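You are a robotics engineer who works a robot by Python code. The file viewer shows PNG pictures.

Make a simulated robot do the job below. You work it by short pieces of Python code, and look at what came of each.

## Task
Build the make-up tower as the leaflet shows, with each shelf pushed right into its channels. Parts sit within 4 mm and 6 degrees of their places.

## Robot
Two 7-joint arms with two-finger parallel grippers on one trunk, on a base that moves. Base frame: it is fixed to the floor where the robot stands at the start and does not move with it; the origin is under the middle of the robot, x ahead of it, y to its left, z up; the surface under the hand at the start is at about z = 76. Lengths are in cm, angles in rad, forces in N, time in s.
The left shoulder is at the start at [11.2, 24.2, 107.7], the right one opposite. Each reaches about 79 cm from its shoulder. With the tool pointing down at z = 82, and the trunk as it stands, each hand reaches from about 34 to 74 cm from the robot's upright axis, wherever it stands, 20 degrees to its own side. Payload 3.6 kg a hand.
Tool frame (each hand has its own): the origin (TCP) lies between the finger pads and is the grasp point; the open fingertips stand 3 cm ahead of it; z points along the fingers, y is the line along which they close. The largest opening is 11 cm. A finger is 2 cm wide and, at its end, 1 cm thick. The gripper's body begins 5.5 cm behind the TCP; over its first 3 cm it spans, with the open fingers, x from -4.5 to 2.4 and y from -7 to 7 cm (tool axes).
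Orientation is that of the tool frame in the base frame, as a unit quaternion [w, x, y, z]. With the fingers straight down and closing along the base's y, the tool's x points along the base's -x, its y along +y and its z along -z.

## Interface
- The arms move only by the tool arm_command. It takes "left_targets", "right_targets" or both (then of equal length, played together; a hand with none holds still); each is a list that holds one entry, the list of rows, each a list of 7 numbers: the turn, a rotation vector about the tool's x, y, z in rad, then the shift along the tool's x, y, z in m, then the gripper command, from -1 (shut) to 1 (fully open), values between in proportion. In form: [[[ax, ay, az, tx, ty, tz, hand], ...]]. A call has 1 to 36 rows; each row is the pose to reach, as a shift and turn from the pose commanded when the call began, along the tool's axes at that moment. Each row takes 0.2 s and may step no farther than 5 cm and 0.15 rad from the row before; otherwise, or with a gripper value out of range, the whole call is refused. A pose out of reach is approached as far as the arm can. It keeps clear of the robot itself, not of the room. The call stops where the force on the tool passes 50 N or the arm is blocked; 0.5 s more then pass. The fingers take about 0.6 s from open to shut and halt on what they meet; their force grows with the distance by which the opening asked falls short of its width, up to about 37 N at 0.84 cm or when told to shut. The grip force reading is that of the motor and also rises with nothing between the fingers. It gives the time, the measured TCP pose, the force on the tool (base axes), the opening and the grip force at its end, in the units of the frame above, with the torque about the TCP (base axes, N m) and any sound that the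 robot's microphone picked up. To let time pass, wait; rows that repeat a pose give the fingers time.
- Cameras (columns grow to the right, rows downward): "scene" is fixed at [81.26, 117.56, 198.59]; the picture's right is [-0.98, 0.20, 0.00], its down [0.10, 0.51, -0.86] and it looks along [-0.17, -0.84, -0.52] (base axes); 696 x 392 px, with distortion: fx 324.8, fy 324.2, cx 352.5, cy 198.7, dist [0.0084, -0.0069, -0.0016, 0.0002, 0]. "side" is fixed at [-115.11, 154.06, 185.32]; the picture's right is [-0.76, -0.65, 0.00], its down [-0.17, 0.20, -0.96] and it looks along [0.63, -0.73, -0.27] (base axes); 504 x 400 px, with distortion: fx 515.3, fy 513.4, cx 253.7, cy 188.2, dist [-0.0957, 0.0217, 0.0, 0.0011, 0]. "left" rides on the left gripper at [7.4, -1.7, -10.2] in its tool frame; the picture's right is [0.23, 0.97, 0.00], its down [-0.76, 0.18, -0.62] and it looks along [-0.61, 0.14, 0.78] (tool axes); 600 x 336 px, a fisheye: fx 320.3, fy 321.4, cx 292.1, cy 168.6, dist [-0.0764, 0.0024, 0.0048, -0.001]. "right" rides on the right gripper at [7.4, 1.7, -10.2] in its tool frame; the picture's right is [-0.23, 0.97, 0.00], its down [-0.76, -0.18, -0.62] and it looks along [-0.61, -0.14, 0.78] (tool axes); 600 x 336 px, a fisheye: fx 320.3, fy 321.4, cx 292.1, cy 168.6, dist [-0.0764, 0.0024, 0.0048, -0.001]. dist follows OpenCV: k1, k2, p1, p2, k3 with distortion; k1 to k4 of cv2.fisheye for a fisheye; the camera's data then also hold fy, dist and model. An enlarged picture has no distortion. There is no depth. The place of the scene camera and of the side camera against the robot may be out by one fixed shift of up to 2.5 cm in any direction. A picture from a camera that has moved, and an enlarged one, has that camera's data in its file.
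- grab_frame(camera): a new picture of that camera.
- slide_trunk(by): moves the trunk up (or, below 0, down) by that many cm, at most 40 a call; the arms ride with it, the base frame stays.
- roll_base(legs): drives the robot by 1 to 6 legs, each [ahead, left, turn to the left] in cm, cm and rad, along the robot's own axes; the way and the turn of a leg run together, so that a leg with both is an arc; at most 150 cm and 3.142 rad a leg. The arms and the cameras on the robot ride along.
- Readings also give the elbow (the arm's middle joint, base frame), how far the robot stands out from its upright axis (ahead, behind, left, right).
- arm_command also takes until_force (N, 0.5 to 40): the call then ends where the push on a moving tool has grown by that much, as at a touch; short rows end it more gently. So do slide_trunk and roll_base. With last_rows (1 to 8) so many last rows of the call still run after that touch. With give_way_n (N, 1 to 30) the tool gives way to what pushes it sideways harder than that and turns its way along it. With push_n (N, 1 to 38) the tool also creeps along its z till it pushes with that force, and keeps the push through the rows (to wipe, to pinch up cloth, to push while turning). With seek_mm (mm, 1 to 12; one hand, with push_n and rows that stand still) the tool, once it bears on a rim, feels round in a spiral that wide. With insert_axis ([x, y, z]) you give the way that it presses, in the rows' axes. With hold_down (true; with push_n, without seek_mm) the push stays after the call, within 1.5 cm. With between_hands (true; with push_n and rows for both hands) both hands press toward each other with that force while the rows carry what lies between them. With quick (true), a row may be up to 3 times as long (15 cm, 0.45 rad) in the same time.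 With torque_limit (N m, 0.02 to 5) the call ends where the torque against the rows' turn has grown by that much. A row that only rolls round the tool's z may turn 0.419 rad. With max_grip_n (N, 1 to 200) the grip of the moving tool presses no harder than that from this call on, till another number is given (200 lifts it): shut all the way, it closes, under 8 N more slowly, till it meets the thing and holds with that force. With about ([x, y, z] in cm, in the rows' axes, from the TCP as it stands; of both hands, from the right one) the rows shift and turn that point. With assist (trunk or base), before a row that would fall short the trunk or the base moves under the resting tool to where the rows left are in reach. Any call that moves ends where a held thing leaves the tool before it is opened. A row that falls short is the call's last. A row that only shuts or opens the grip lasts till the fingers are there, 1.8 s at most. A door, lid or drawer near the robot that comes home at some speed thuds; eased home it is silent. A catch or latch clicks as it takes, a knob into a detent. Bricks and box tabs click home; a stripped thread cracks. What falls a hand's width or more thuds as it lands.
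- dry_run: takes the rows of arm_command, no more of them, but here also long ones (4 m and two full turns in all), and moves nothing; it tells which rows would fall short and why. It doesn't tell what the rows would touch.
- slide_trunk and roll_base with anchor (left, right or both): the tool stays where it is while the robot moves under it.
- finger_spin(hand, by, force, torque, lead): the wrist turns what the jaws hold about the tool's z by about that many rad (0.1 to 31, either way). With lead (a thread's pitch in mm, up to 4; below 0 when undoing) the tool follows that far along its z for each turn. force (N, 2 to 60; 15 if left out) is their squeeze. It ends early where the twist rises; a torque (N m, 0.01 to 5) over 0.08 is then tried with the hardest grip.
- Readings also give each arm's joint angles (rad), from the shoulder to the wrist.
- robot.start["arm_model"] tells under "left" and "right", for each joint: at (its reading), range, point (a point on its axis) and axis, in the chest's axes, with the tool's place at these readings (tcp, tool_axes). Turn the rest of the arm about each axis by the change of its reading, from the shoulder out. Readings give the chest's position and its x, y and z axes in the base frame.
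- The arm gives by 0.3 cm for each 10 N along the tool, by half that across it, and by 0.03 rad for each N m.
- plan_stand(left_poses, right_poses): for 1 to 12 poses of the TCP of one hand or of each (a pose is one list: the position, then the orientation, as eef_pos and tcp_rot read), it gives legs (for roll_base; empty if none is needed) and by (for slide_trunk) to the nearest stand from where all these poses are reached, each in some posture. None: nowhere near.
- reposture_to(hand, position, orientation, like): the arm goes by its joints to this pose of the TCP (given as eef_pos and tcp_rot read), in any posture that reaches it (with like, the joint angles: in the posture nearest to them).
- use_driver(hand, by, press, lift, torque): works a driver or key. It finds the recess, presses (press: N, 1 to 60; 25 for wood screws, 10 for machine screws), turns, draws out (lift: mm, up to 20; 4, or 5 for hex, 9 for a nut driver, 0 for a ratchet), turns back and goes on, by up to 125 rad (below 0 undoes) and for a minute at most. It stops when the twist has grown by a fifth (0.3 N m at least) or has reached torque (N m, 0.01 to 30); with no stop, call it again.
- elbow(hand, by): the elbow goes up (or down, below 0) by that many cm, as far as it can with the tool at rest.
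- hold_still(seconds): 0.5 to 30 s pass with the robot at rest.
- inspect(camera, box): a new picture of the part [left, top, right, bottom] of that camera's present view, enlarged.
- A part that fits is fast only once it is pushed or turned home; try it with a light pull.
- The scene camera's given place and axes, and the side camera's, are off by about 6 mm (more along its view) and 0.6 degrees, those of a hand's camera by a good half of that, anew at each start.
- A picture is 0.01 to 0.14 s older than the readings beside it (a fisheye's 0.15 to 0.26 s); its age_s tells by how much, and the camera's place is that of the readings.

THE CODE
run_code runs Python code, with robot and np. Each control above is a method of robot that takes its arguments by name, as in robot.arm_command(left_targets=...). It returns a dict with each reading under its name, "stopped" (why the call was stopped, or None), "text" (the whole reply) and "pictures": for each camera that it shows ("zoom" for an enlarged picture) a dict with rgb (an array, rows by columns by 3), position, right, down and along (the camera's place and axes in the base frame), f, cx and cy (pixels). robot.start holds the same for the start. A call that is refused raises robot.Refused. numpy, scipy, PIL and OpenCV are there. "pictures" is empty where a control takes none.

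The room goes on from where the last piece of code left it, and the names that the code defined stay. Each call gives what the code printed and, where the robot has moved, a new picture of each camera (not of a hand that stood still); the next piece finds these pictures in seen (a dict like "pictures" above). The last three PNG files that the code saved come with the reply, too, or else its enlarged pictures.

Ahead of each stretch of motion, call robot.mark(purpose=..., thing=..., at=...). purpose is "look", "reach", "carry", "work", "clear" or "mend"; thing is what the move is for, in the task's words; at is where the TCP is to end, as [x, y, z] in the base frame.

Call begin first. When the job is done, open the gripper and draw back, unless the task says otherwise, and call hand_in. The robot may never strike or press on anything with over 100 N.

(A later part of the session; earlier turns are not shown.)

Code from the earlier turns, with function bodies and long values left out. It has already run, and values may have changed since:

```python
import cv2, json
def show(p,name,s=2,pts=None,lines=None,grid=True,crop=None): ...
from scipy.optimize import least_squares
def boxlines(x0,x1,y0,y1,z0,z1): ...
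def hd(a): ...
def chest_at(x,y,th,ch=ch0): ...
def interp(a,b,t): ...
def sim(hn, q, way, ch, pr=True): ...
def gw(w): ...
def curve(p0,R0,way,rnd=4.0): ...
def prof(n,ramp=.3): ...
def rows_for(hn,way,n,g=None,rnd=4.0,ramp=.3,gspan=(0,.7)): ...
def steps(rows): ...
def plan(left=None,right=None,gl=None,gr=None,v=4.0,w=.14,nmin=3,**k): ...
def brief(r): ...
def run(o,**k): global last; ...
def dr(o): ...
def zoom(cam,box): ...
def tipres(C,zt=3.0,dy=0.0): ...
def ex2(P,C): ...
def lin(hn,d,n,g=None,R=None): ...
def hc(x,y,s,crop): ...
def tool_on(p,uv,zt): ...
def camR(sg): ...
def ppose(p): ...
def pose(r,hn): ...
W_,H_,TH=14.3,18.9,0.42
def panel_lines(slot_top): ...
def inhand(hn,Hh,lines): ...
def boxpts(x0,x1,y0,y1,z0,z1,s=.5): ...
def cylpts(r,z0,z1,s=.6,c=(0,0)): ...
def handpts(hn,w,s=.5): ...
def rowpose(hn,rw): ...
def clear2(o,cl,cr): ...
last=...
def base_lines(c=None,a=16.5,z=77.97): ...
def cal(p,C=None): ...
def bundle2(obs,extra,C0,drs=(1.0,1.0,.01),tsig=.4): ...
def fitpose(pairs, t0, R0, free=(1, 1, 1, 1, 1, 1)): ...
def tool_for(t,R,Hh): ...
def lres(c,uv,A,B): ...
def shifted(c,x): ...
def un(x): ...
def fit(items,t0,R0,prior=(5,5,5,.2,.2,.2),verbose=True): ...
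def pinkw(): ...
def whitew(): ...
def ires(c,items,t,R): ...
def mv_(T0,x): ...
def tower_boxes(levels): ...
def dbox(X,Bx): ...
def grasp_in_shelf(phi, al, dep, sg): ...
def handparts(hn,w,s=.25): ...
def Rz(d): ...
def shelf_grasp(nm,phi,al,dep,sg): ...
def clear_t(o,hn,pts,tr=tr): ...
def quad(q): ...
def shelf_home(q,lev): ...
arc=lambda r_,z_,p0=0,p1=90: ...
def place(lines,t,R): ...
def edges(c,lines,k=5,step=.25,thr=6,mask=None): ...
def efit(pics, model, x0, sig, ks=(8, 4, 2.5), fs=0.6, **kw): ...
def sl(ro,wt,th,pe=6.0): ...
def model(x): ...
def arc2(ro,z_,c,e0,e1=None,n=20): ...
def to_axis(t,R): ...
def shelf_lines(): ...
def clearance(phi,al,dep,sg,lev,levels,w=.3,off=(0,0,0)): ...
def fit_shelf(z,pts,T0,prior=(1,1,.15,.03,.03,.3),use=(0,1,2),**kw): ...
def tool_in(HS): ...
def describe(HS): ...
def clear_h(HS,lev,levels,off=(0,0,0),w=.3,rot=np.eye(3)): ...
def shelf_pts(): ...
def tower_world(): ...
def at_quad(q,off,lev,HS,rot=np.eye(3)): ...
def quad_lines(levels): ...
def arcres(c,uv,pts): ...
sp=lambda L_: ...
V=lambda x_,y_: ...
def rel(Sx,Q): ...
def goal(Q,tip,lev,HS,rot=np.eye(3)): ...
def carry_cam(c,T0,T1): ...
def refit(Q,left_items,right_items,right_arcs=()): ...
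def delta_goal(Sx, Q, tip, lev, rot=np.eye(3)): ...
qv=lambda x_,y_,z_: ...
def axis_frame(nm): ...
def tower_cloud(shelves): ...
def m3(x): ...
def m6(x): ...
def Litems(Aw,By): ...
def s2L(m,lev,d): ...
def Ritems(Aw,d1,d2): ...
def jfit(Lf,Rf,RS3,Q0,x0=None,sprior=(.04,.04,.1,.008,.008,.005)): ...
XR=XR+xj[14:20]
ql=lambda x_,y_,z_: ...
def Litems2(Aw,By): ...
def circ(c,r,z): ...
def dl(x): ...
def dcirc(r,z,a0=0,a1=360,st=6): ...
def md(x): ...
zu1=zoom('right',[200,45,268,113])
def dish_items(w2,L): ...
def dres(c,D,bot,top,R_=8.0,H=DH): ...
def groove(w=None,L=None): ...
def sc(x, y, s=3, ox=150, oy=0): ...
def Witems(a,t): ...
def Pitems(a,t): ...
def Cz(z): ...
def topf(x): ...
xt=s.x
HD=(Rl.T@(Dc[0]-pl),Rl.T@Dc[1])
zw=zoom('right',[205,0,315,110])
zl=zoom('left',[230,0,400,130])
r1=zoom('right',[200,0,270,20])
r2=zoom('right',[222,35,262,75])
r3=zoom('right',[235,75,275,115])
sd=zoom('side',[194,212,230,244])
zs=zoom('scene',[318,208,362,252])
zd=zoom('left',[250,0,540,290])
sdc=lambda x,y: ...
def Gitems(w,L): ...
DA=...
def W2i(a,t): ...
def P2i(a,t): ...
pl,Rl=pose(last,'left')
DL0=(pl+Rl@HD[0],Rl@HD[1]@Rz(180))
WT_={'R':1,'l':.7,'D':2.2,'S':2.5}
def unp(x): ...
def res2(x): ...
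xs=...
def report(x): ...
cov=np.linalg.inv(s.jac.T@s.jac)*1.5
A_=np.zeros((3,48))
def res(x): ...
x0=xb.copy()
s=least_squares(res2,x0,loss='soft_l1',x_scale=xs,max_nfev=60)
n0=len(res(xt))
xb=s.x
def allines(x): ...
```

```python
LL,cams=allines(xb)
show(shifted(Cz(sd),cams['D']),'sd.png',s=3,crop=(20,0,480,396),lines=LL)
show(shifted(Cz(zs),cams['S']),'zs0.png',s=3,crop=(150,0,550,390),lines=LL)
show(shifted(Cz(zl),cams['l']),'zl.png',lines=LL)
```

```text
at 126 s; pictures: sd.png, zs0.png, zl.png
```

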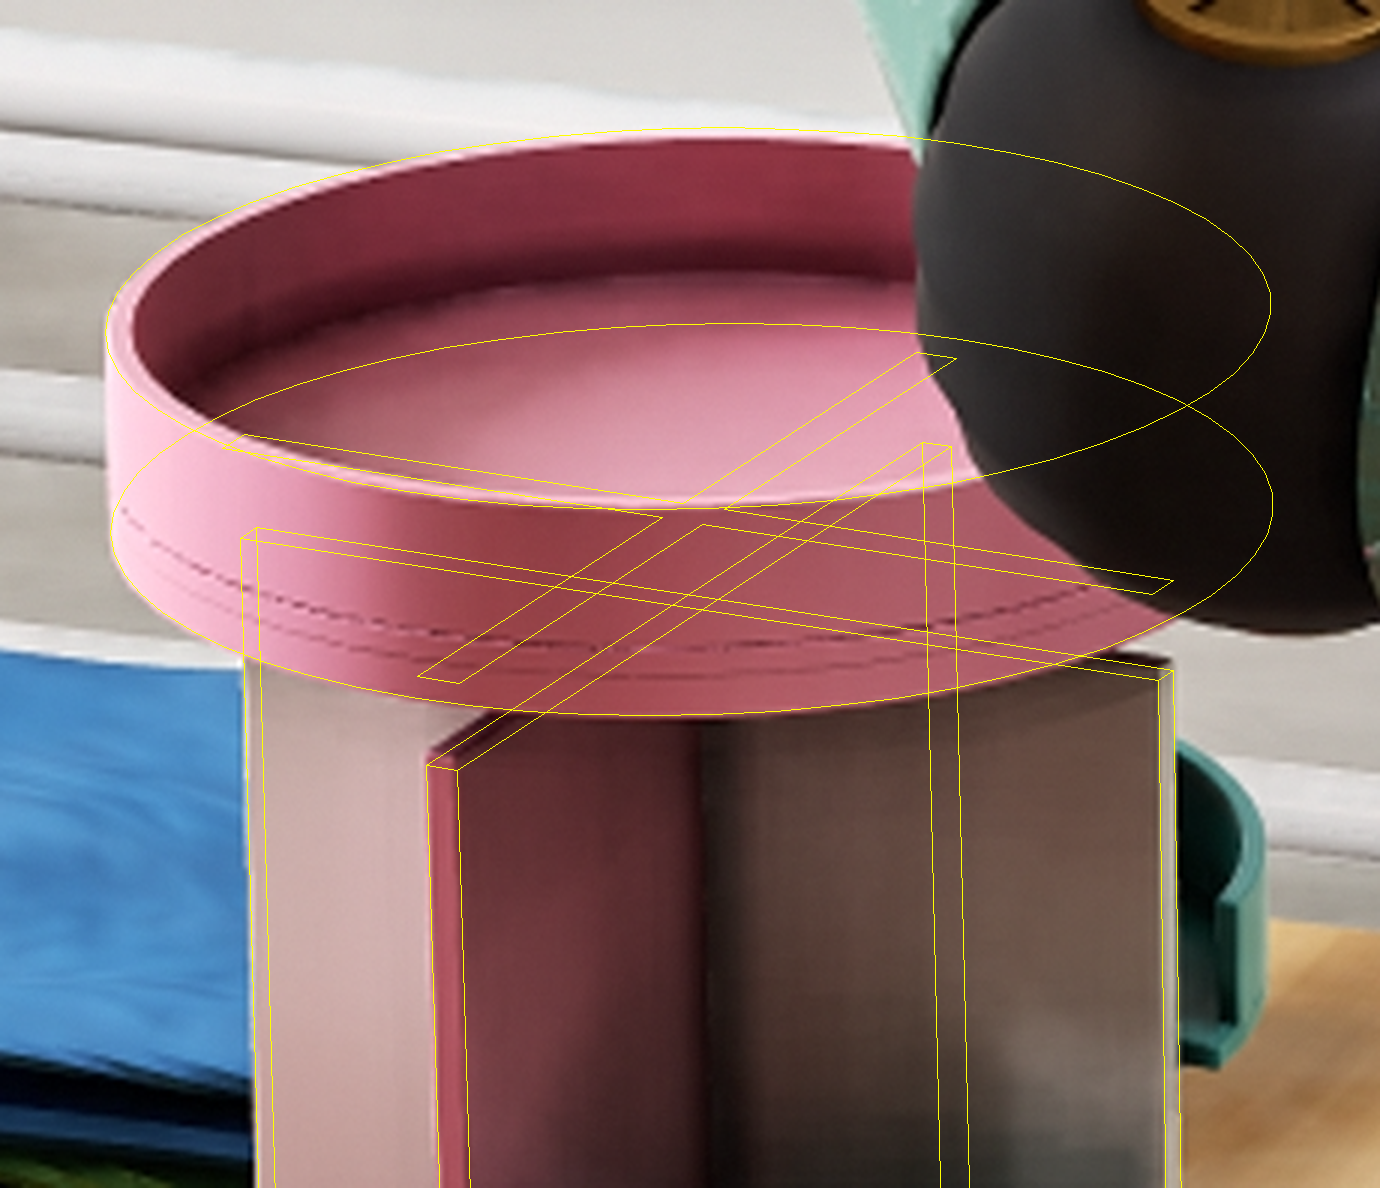

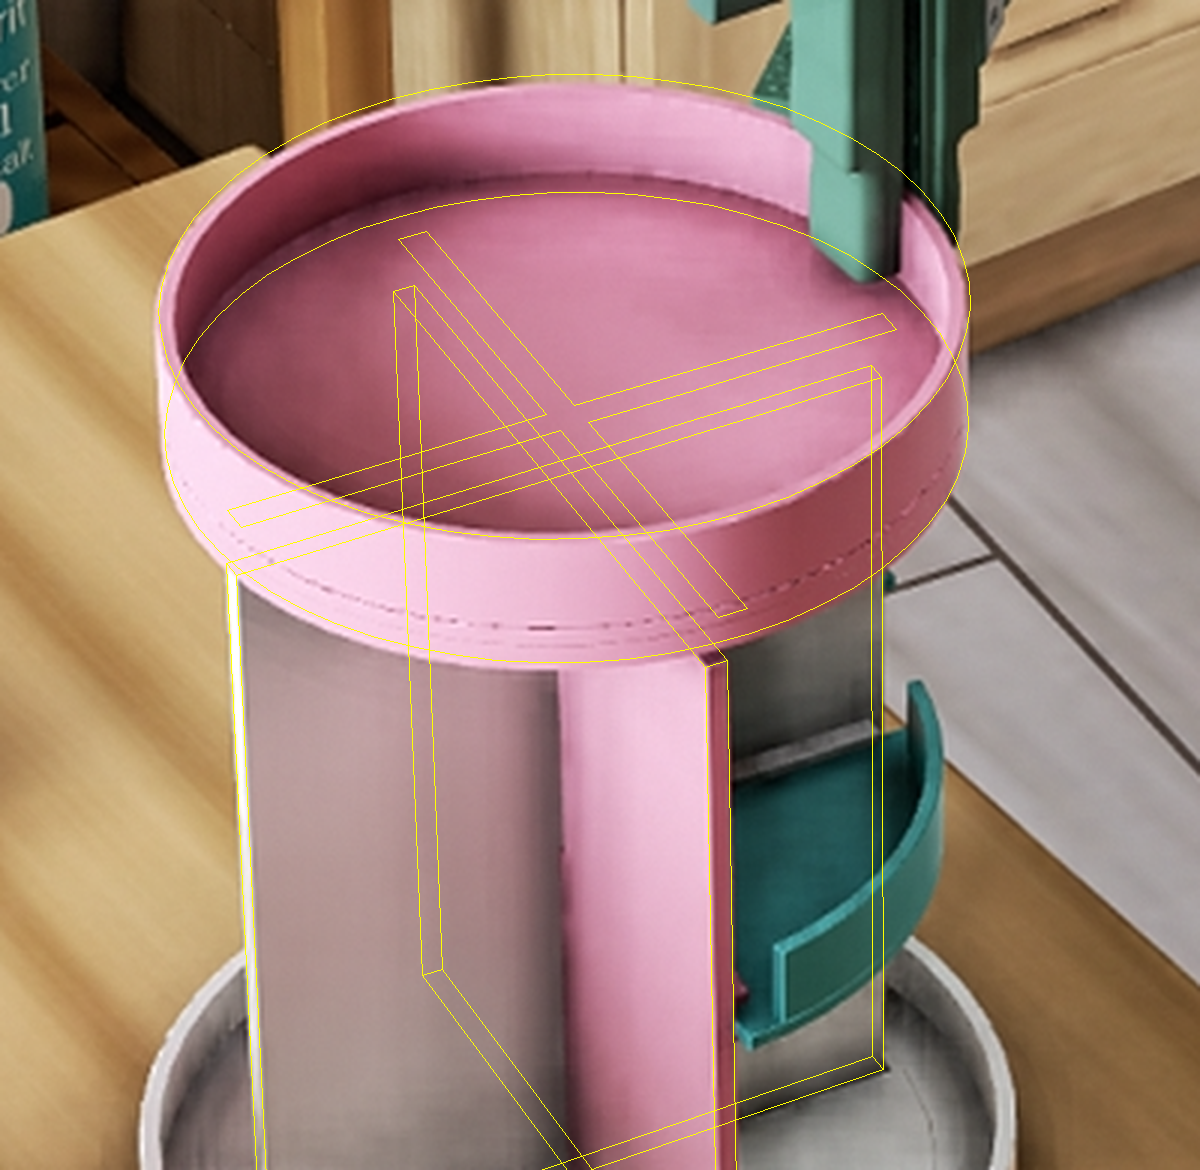

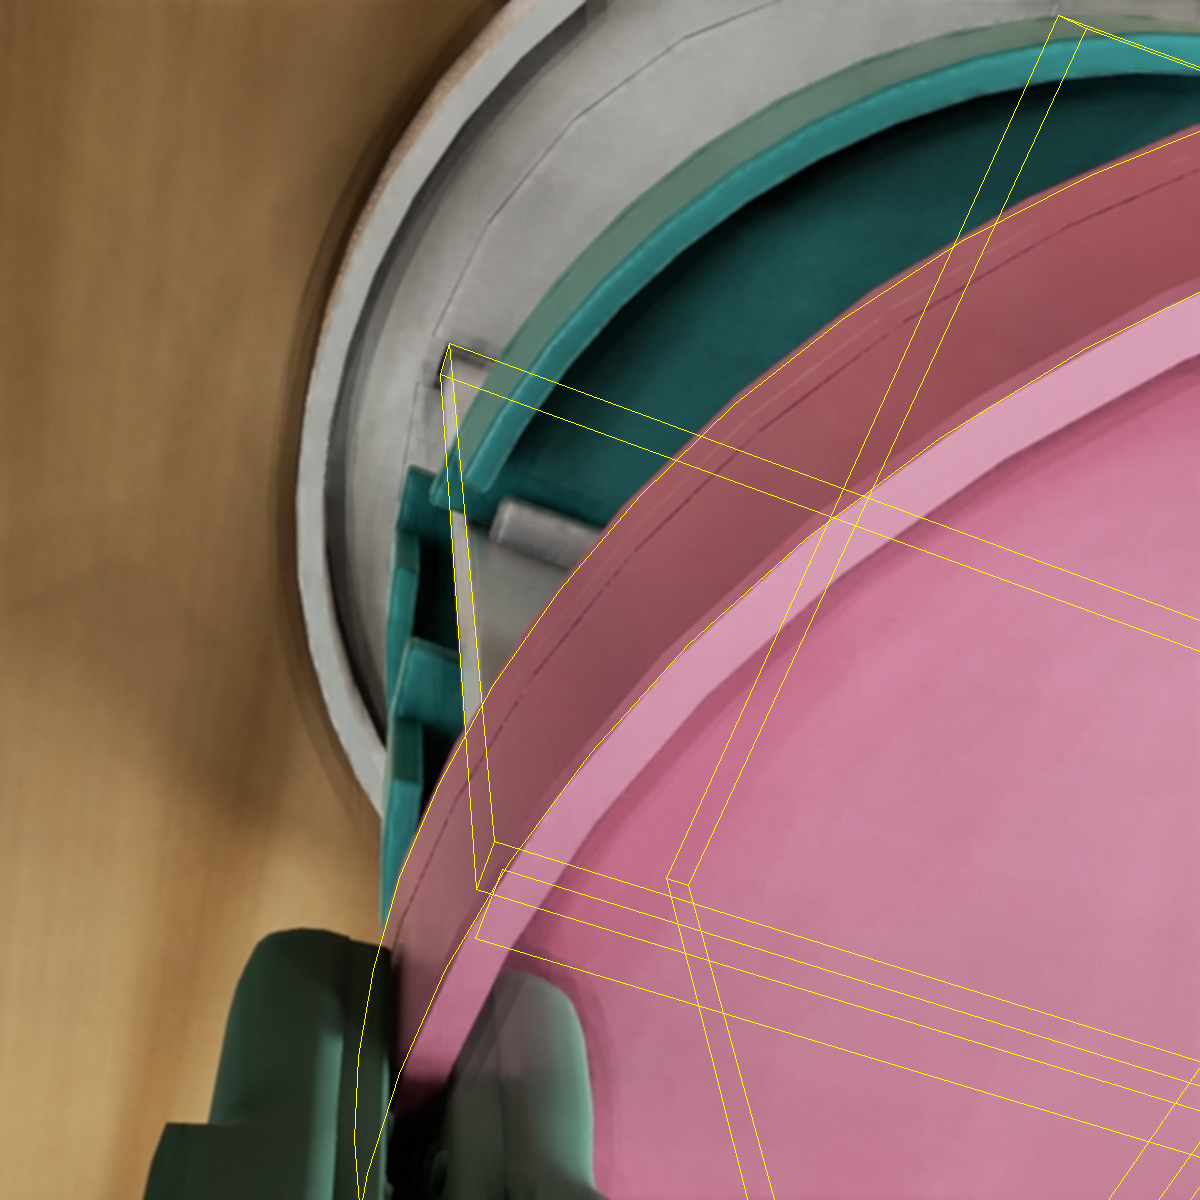

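```python
for z in(r1,r2,r3,zw,zu1,sd,zs,zl,zd): print(z['cam'],z['f'],z['cx'],z['cy'],z['rgb'].shape,np.round(z['position'],2),np.round(z['along'],3),z.get('age_s'))
for wts in({'R':1,'l':.05,'D':.05,'S':.05},{'R':.03,'l':.03,'D':2.2,'S':2.5}):
    WT_=wts
    def res3(x):
        Wp,Pp,D,cams=unp(x);a_,t_=x[12],x[13];r=list(res(x[:23]))
        for I,F in((W2i(a_,t_),Wp),(P2i(a_,t_),Pp)):
            for k,z,it in I:r+=list(WT_[k]*np.array(ires(shifted(Cz(z),cams[k]),it,*F)))
        for z,it in Gitems(x[44],x[45]):r+=list(WT_['R']*np.array(ires(shifted(Cz(z),cams['R']),it,*D)))
        for k,z,b_,t2 in DA:r+=list(WT_[k]*np.array(dres(shifted(Cz(z),cams[k]),D,b_,t2,x[46],x[47])))
        return np.array(r+list(x[23:29]/[.2,.2,.2,.004,.004,.004])+list(x[29:32]/1.)+list(x[32:38]/[.15,.15,.2,.004,.004,.004])+list(x[38:44]/[.5,.5,.5,.02,.02,.03]))
    s=least_squares(res3,xb,loss='soft_l1',x_scale=xs,max_nfev=30);report(s.x);print(s.x[23:44].round(3))
show(shifted(Cz(r1),cams['R']),'r1.png',lines=LL);show(shifted(Cz(zw),cams['R']),'zw.png',lines=LL)
```

```text
right 2238.2 765.3 1563.8 (600, 600, 3) [ 51.86 -57.79  88.26] [-0.201  0.97   0.14 ] 0.244
right 2238.2 679.3 1151.8 (600, 600, 3) [ 51.86 -57.79  88.26] [-0.201  0.97   0.14 ] 0.244
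right 2238.2 569.8 831.3 (600, 600, 3) [ 51.86 -57.79  88.26] [-0.201  0.97   0.14 ] 0.244
right 1388.8 465.5 857.3 (600, 600, 3) [ 51.86 -57.79  88.26] [-0.201  0.97   0.14 ] 0.244
right 2238.2 741.8 973.3 (600, 600, 3) [ 51.86 -57.79  88.25] [-0.201  0.97   0.14 ] 0.24
side 6326.3 765.1 -294.0 (396, 504, 3) [-115.11  154.06  185.32] [ 0.626 -0.733 -0.267] 0.044
scene 2867.8 458.0 -82.2 (390, 696, 3) [ 81.26 117.56 198.59] [-0.168 -0.84  -0.517] 0.04
left 953.8 213.3 658.4 (600, 600, 3) [ 48.29 -17.36 111.12] [ 0.364 -0.507 -0.781] 0.219
left 411.7 61.6 364.6 (600, 600, 3) [ 48.29 -17.36 111.12] [ 0.364 -0.507 -0.781] 0.219
white far [-0.158 -7.309 -1.449]
white near [-0.132  7.018 -1.365]
pink right [-7.268 -0.227 -1.372]
pink left [ 7.058 -0.263 -1.462]
dish up [-0.004 -0.003  1.   ] a 7.163370288344398 t 0.23734391633451207 w,L,R,H [0.316 7.206 7.944 2.912]
[-0.208  0.035 -0.037  0.003  0.002  0.002  0.023 -0.007  0.065 -0.112  0.046 -0.003  0.001 -0.     0.    -0.212 -0.064  0.386  0.003 -0.008  0.004]
white far [-0.257 -7.218 -1.169]
white near [-0.277  7.103 -1.154]
pink right [-7.404 -0.154 -1.097]
pink left [ 6.916 -0.155 -1.228]
dish up [ 0.002 -0.008  1.   ] a 7.160370717588851 t 0.23739051891776006 w,L,R,H [0.328 7.239 7.966 2.948]
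[-0.131  0.078 -0.114 -0.001  0.     0.002  0.045  0.018 -0.07  -0.099  0.064 -0.033  0.001  0.001  0.    -0.158  0.073  0.146  0.008 -0.003  0.001]
at 126 s; pictures: r1.png, zw.png
```

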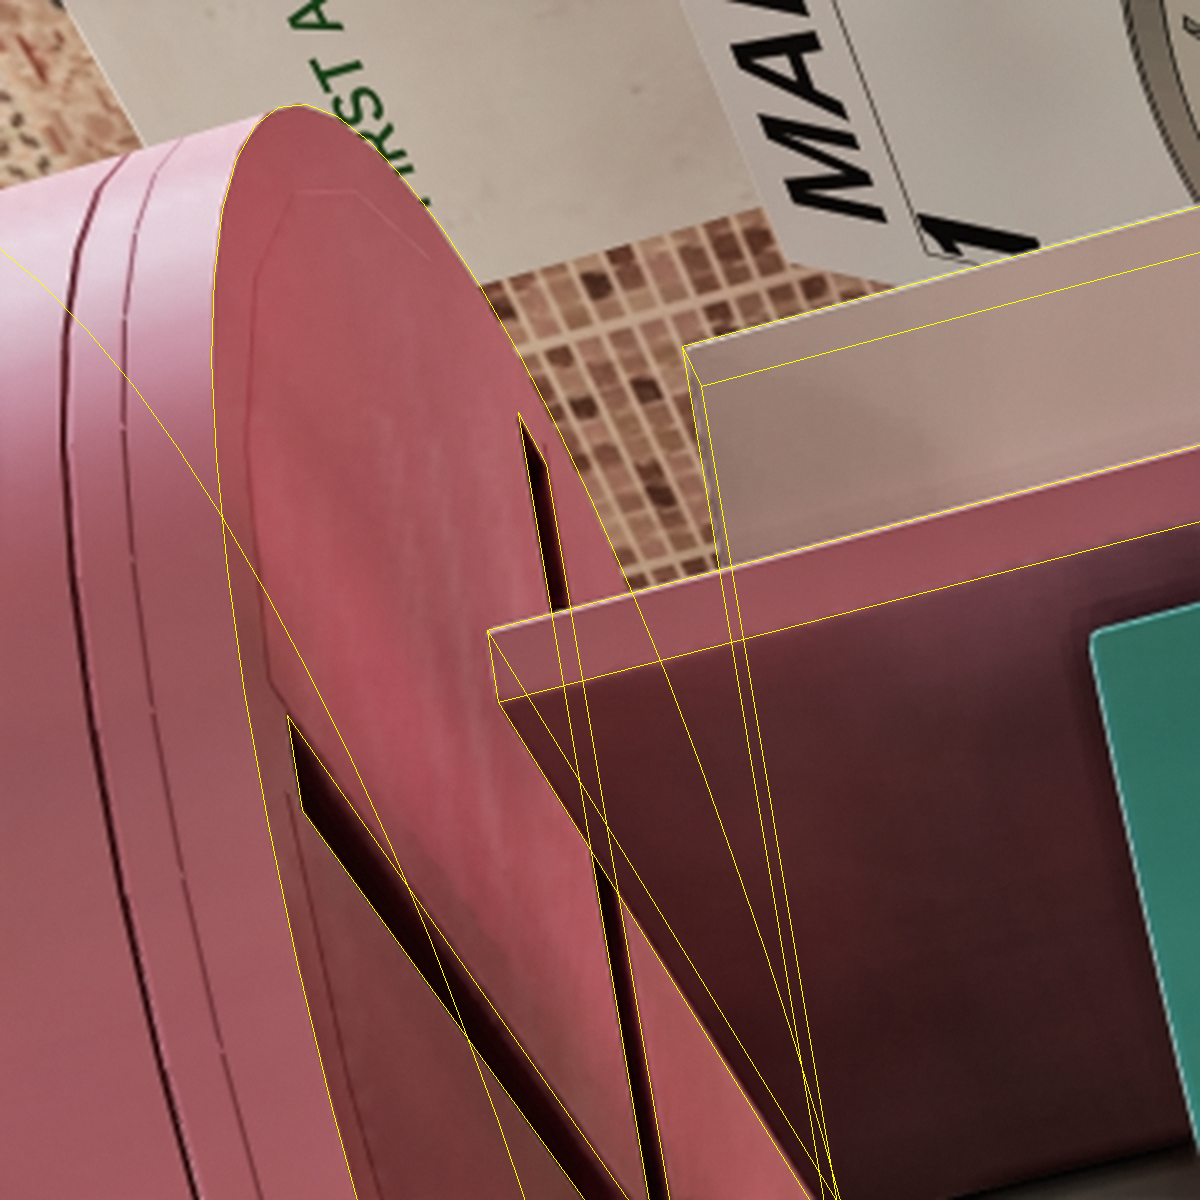

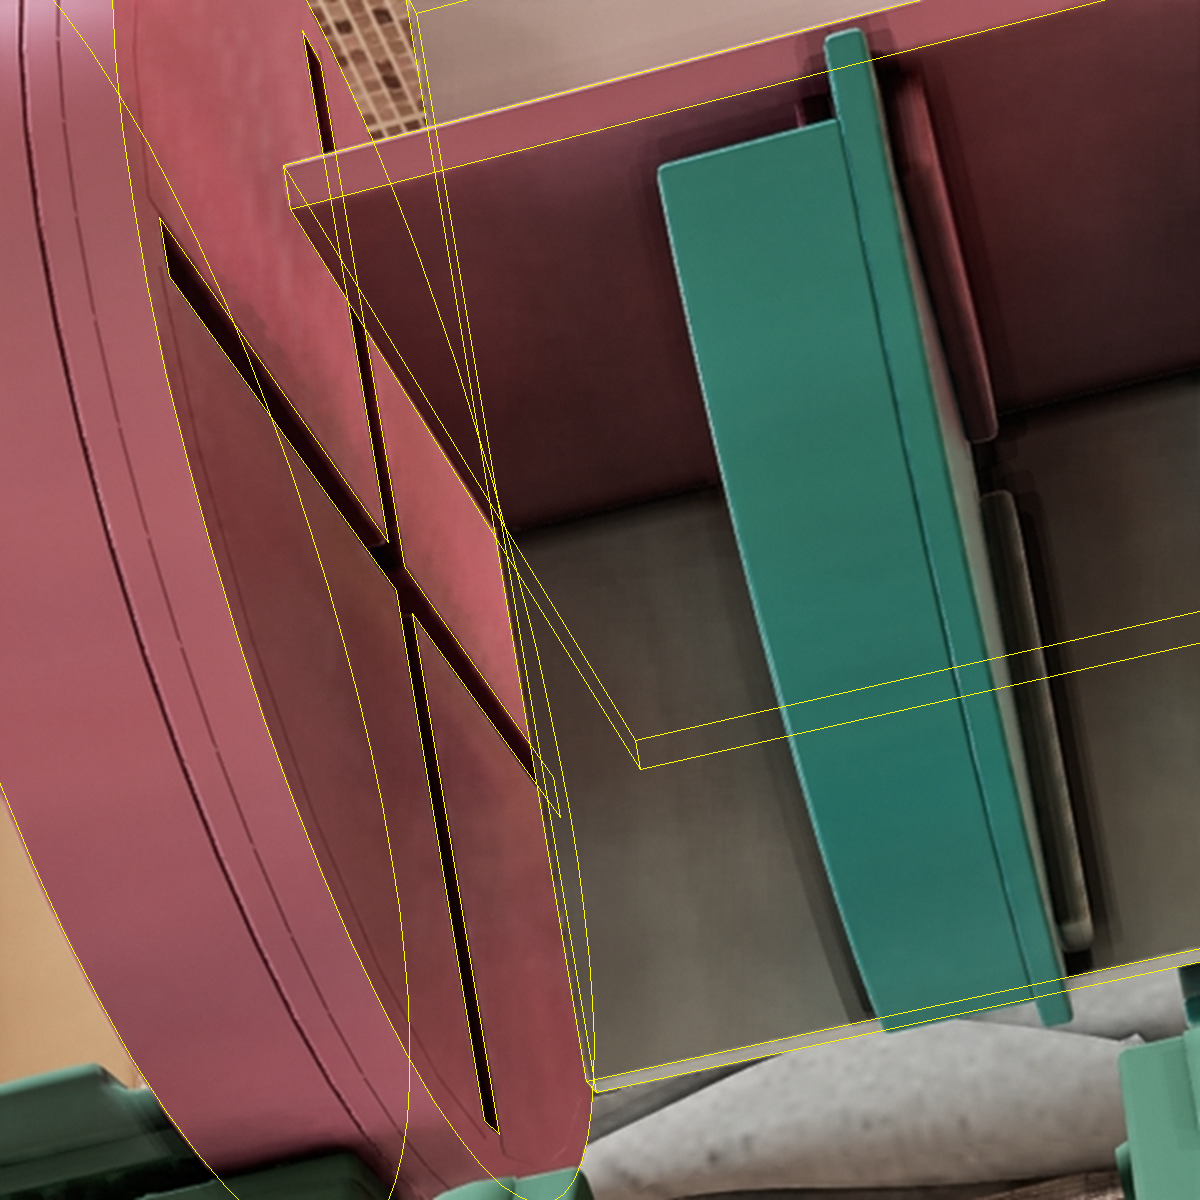

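```python
r1o,r2o,r3o,zlo=r1,r2,r3,zl
r=robot.hold_still(seconds=.5);last=r;brief(r)
r1=zoom('right',[200,0,270,20]);show(r1,'r1.png')
r2=zoom('right',[222,35,262,75]);show(r2,'r2.png')
r3=zoom('right',[235,75,275,115]);show(r3,'r3.png')
zl=zoom('left',[230,0,400,130]);sdn=zoom('side',[194,212,230,244]);zsn=zoom('scene',[318,208,362,252])
def shift(z0,z1,box):
    A_=[cv2.cvtColor(z['rgb'],cv2.COLOR_RGB2GRAY).astype(np.float32)[box[1]:box[3],box[0]:box[2]] for z in(z0,z1)]
    W_=np.eye(2,3,dtype=np.float32);cc,W_=cv2.findTransformECC(A_[0],A_[1],W_,cv2.MOTION_TRANSLATION,(3,200,1e-6),None,5);return W_[:,2].round(2),round(cc,3)
print('side dish',shift(sd,sdn,(40,30,300,210)),'scene dish',shift(zs,zsn,(190,10,400,190)),'left tower',shift(zlo,zl,(130,100,260,260)))
```

```text
t 126.0 stopped None
left [52.78, -23.48, 100.93] [0.001, 0.557, 0.83, 0.002] F [0.1, -0.4, -2.6] T [-0.07, 0.12, -0.02] w 0.29 gf 36.8 q [1.916, 0.19, -1.274, 1.363, 2.508, -2.423, 0.634] elb [33.08, -4.35, 110.77]
right [49.67, -45.29, 90.03] [-0.688, 0.689, -0.16, 0.161] F [0.3, 0.1, -0.5] T [0.01, -0.02, -0.03] w 2.58 gf 0.0 q [0.007, 0.592, -0.028, 2.351, -1.894, 0.604, 0.693] elb [19.98, -80.18, 81.48]
left_mean force: [0.23, 0.19, -1.1] | right_mean force: [-0.04, 0.29, -0.28] | robot x, y, heading: [0.99, -42.62, 0.296] | chest position: [9.75, -39.86, 107.93]
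side dish (array([-0.43, -0.34], dtype=float32), 0.992) scene dish (array([ 0.1, -0.1], dtype=float32), 0.999) left tower (array([2.57, 0.11], dtype=float32), 0.995)
at 126 s; pictures: scene, side, r1.png, r2.png, r3.png
```

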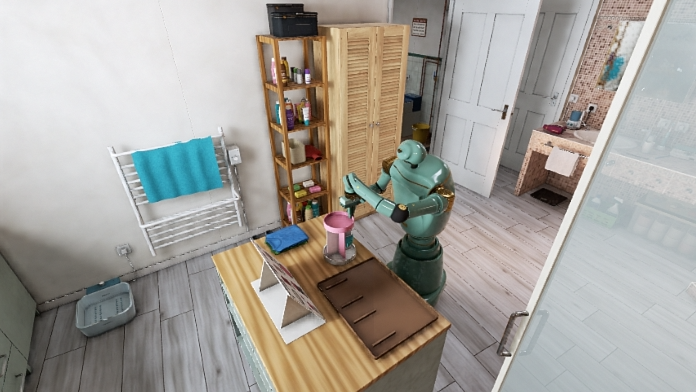

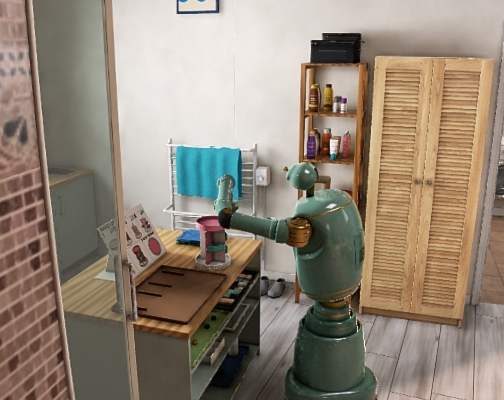

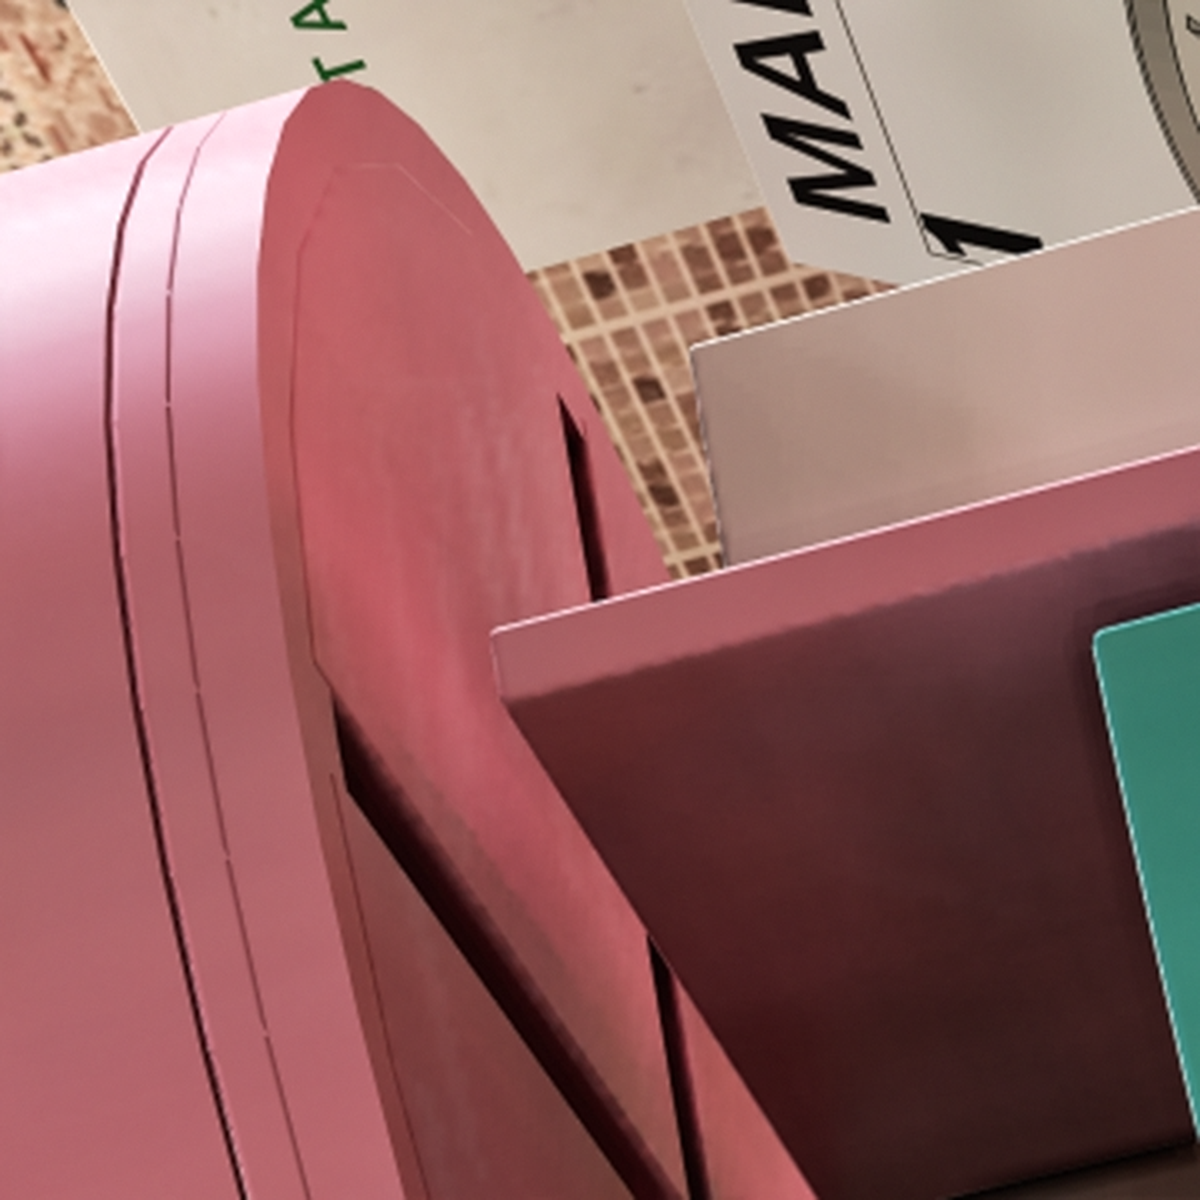

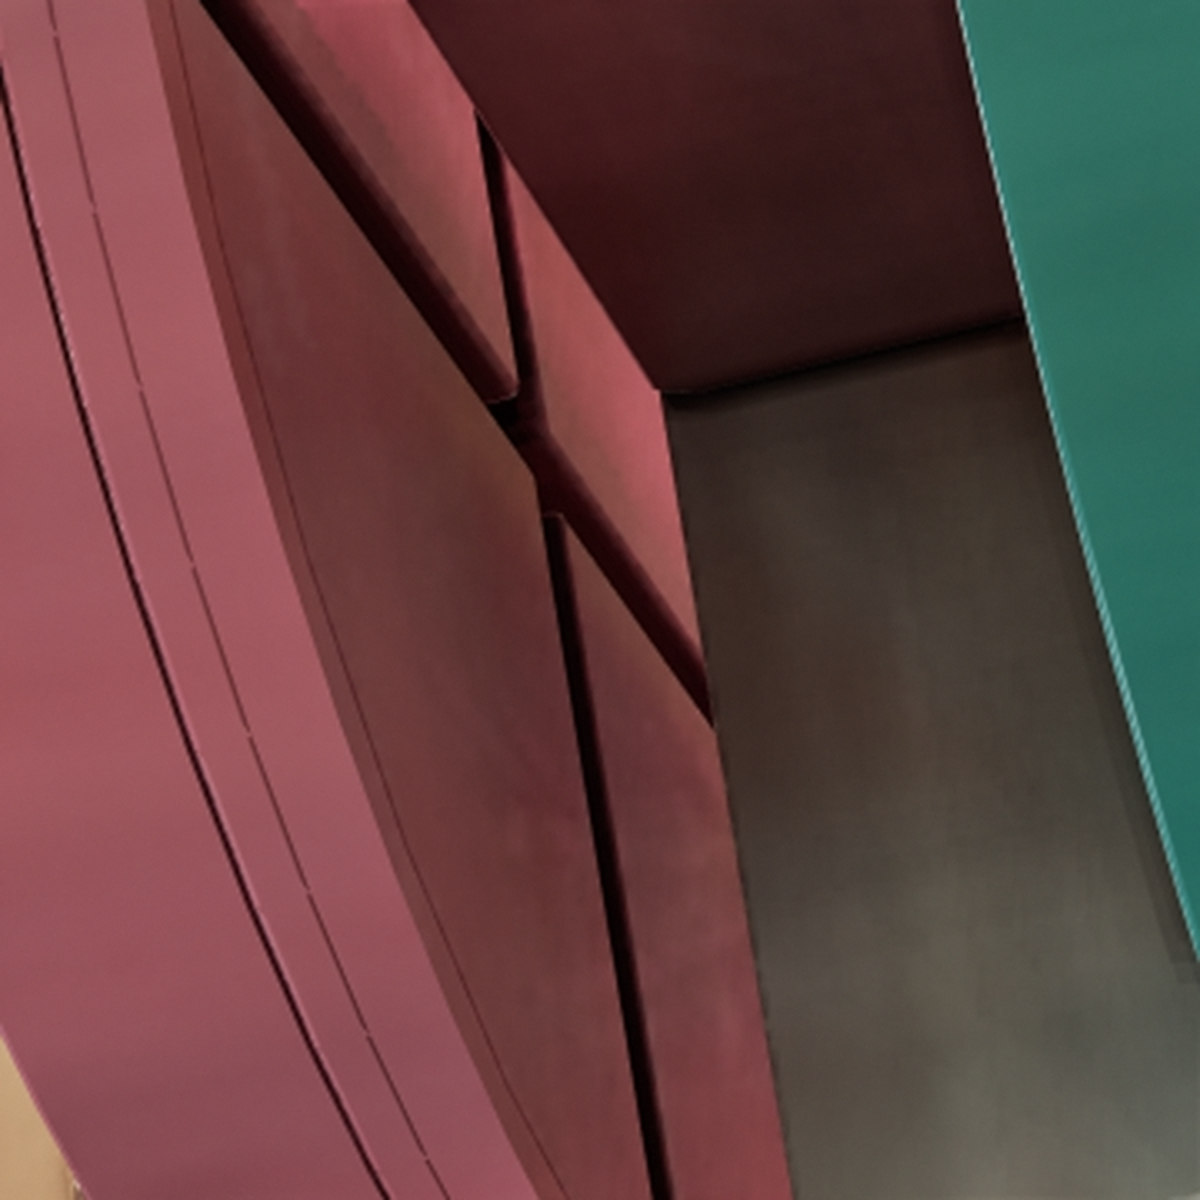

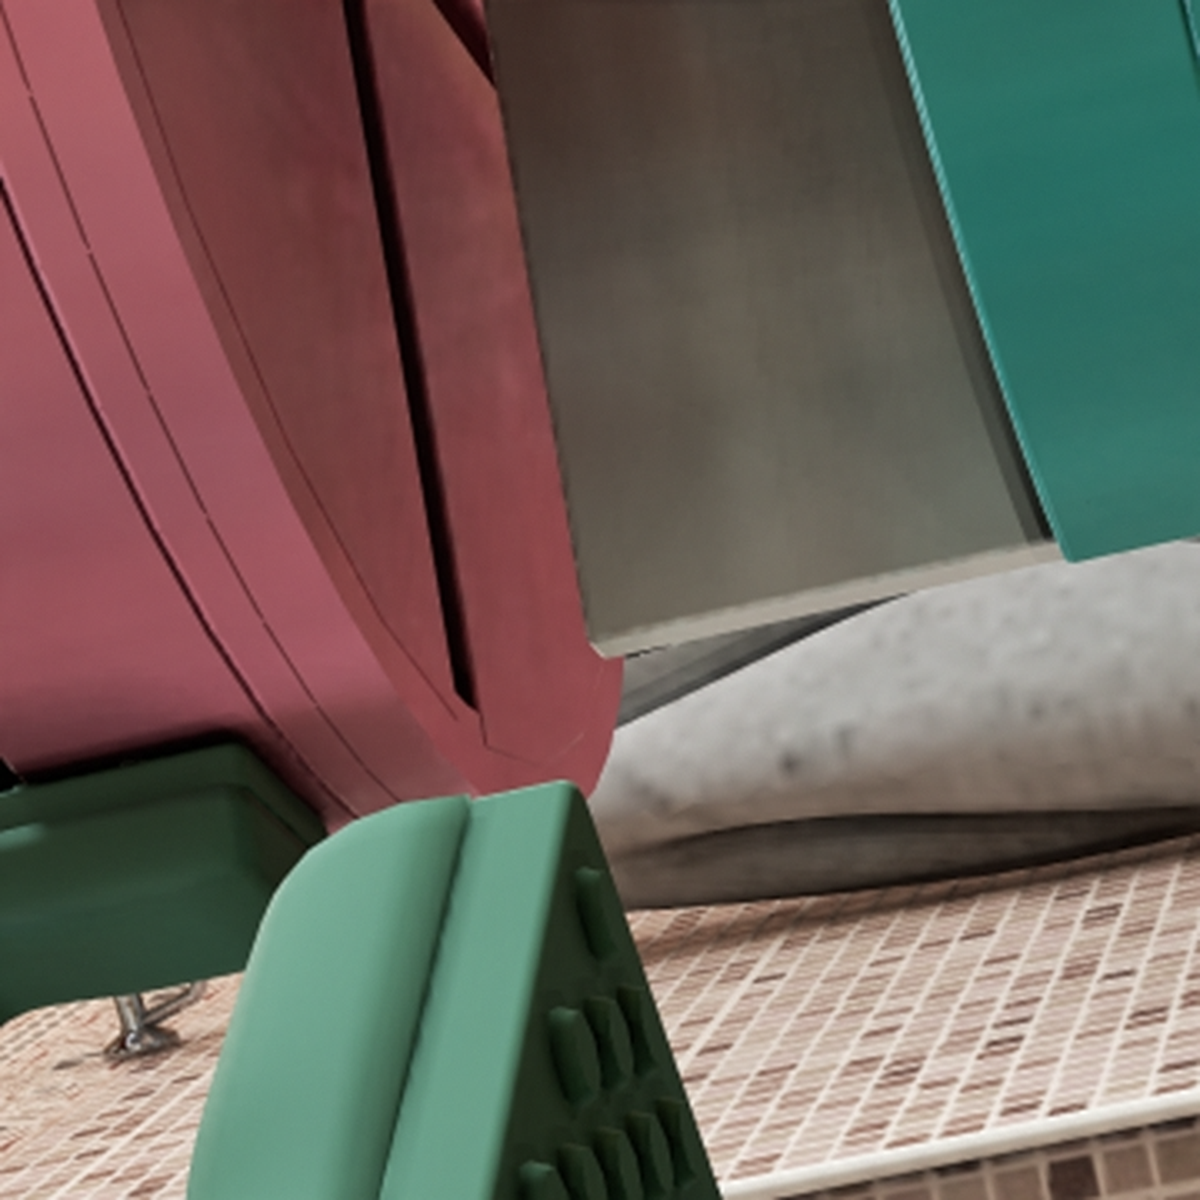

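```python
def mkG(P):
    def Gitems(w,L):
        M={'xm':[[-w,-5,0],[-w,5,0]],'xp':[[w,-5,0],[w,5,0]],'ym':[[-5,-w,0],[5,-w,0]],'yp':[[-5,w,0],[5,w,0]],'Rb':[[-L,-w,0]],'Rn':[[-L,w,0]],'Fr':[[-w,-L,0]],'Fl':[[w,-L,0]],'Nr':[[-w,L,0]],'Nl':[[w,L,0]],'mm':[[-w,-w,0]],'mp':[[-w,w,0]],'pm':[[w,-w,0]],'pp':[[w,w,0]]}
        return [(z,[(uv,*M[k]) for k,uv in it]) for z,it in P]
    return Gitems
Gitems=mkG([(r1,[('Rb',(331,693)),('Rn',(346,787)),('Fr',(558,392)),('Fl',(585,437)),('xm',(591,600)),('xm',(690,1198)),('xp',(609,597)),('xp',(708,1198)),('yp',(646,1198))]),
 (r2,[('mm',(518,397)),('mp',(537,475)),('pm',(550,428)),('pp',(565,514)),('yp',(714,730)),('ym',(706,672)),('xm',(652,1198)),('xp',(673,1198)),('yp',(199,0))]),(r3,[('Nr',(457,692)),('Nl',(479,712))])])
DA=[('R',r1,[(341,79),(283,130),(258,300),(268,500),(315,850),(398,1198),(420,128),(527,272),(672,578)],[]),
('R',r2,[(150,0),(255,465),(365,820),(540,1198)],[(0,1022),(92,1198)]),('R',r3,[(98,0),(250,430),(385,660),(475,795),(624,670),(598,785)],[]),
('D',sd,[sdc(*p) for p in[(113,550),(660,719),(300,678),(1000,684),(1170,625)]],[sdc(*p) for p in[(105,335),(640,508),(300,467)]]),DA[4],DA[5],DA[6]]
def W2i(a,t):
    tp=[[-t,a,H_],[-t,-a,H_]]
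    return [('R',r1,[((690,347),[-t,-a,H_]),((724,566),*tp),((1198,207),*V(-t,-a))]),('R',r2,[((663,400),*tp),((793,1198),*tp)]),('R',r3,[((588,641),[-t,a,H_]),((604,659),[t,a,H_]),((905,595),*V(t,a)),((487,0),*tp)]),
     ('D',sd,[(sdc(1159,673),[t,a,H_]),(sdc(1174,661),[-t,a,H_]),(sdc(244,670),*V(t,-a)),(sdc(255,1180),*V(t,-a)),(sdc(1181,1180),*V(-t,a))]),
     ('S',zs,[(sc(227,580),*V(-t,-a)),(sc(240,600),*V(t,-a)),(sc(883,620),*V(t,a))])]
def P2i(a,t):
    n=[[-a,t,H_],[a,t,H_]]
    return [('R',r1,[((490,632),[-a,-t,H_]),((501,702),[-a,t,H_]),((815,1198),*n),((1198,446),*V(-a,-t))]),('R',r2,[((408,0),*n),((658,390),*n)]),
     ('D',sd,[(sdc(428,752),[a,-t,H_]),(sdc(457,760),[a,t,H_]),(sdc(440,1180),*V(a,-t)),(sdc(467,1180),*V(a,t))]),('S',zs,[(sc(709,668),[a,-t,H_]),(sc(726,661),[a,t,H_])])]
WT_={'R':1,'l':.7,'D':2.2,'S':2.5}
s=least_squares(res3,xb,loss='soft_l1',x_scale=xs,max_nfev=50);print(s.fun[n0:].round(1));xb=s.x;report(xb);print(xb[23:44].round(3))
LL,cams=allines(xb)
show(shifted(Cz(sd),cams['D']),'sd.png',s=3,crop=(20,0,480,396),lines=LL)
show(shifted(Cz(zl),cams['l']),'zl.png',lines=LL)
```

```text
[ 0.3 -0.4 -1.4  0.3  0.1 -0.4  0.3  0.3  0.5 -0.1 -0.5  1.8 -0.4 -2.6  0.2 -1.8  1.6 -0.7 -0.3 -0.6  1.8 -0.   0.2 -0.4  0.3  0.5  0.8 -0.4 -0.6
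 -1.2 -1.7  3.1 -0.2  0.7  0.5 -2.1 -1.8 -0.4  2.3 -0.5  0.1 -0.1  0.1  0.3 -0.4 -0.8  0.1  2.5  0.3 -0.3  0.8  0.6 -4.2  1.6 -0.2 -1.6 -0.8 -1.4
  3.2 -2.7 -2.   0.3  1.7  0.2 -0.3  0.4 -0.8 -0.1  0.1  0.8  0.6 -0.  -0.2 -0.1  3.8  3.7 -0.4  1.1  0.3 -2.2  2.   4.9 -0.7 -1.8 -2.1 -1.7  3.8
 -3.3  2.8 -0.2  0.2 -0.  -0.3 -1.8 -0.9  0.6 -1.   1.3  1.5  0.9  6.5  4.1  1.   1.8 -1.2 -0.6 -2.5  1.  -1.3 -0.5 -1.6 -1.8 -1.4 -1.4  1.2  0.8
  0.4  0.2  0.4  0.3  0.5  0.4  0.4  0.5 -0.2  0.3  1.5  1.2 -0.1 -0.2 -1.1 -1.7 -0.9 -0.8  0.2 -0.8  1.9  0.4  0.7  0.3 -0.2 -0.2 -1.8  0.3 -0.9
  0.8 -3.   0.  -0.3  0.   0.3  0.2 -0.3  0.1]
white far [-0.216 -7.198 -1.151]
white near [-0.196  7.118 -1.116]
pink right [-7.342 -0.128 -1.101]
pink left [ 6.974 -0.151 -1.187]
dish up [-0.001 -0.005  1.   ] a 7.158088868480521 t 0.2365832396509978 w,L,R,H [0.315 7.242 7.97  2.942]
[-0.163  0.045 -0.167  0.007  0.002  0.003  0.288 -0.235 -0.228 -0.269  0.046 -0.188  0.003 -0.012  0.    -0.133  0.02   0.126  0.005 -0.005  0.004]
at 126 s; pictures: sd.png, zl.png
```

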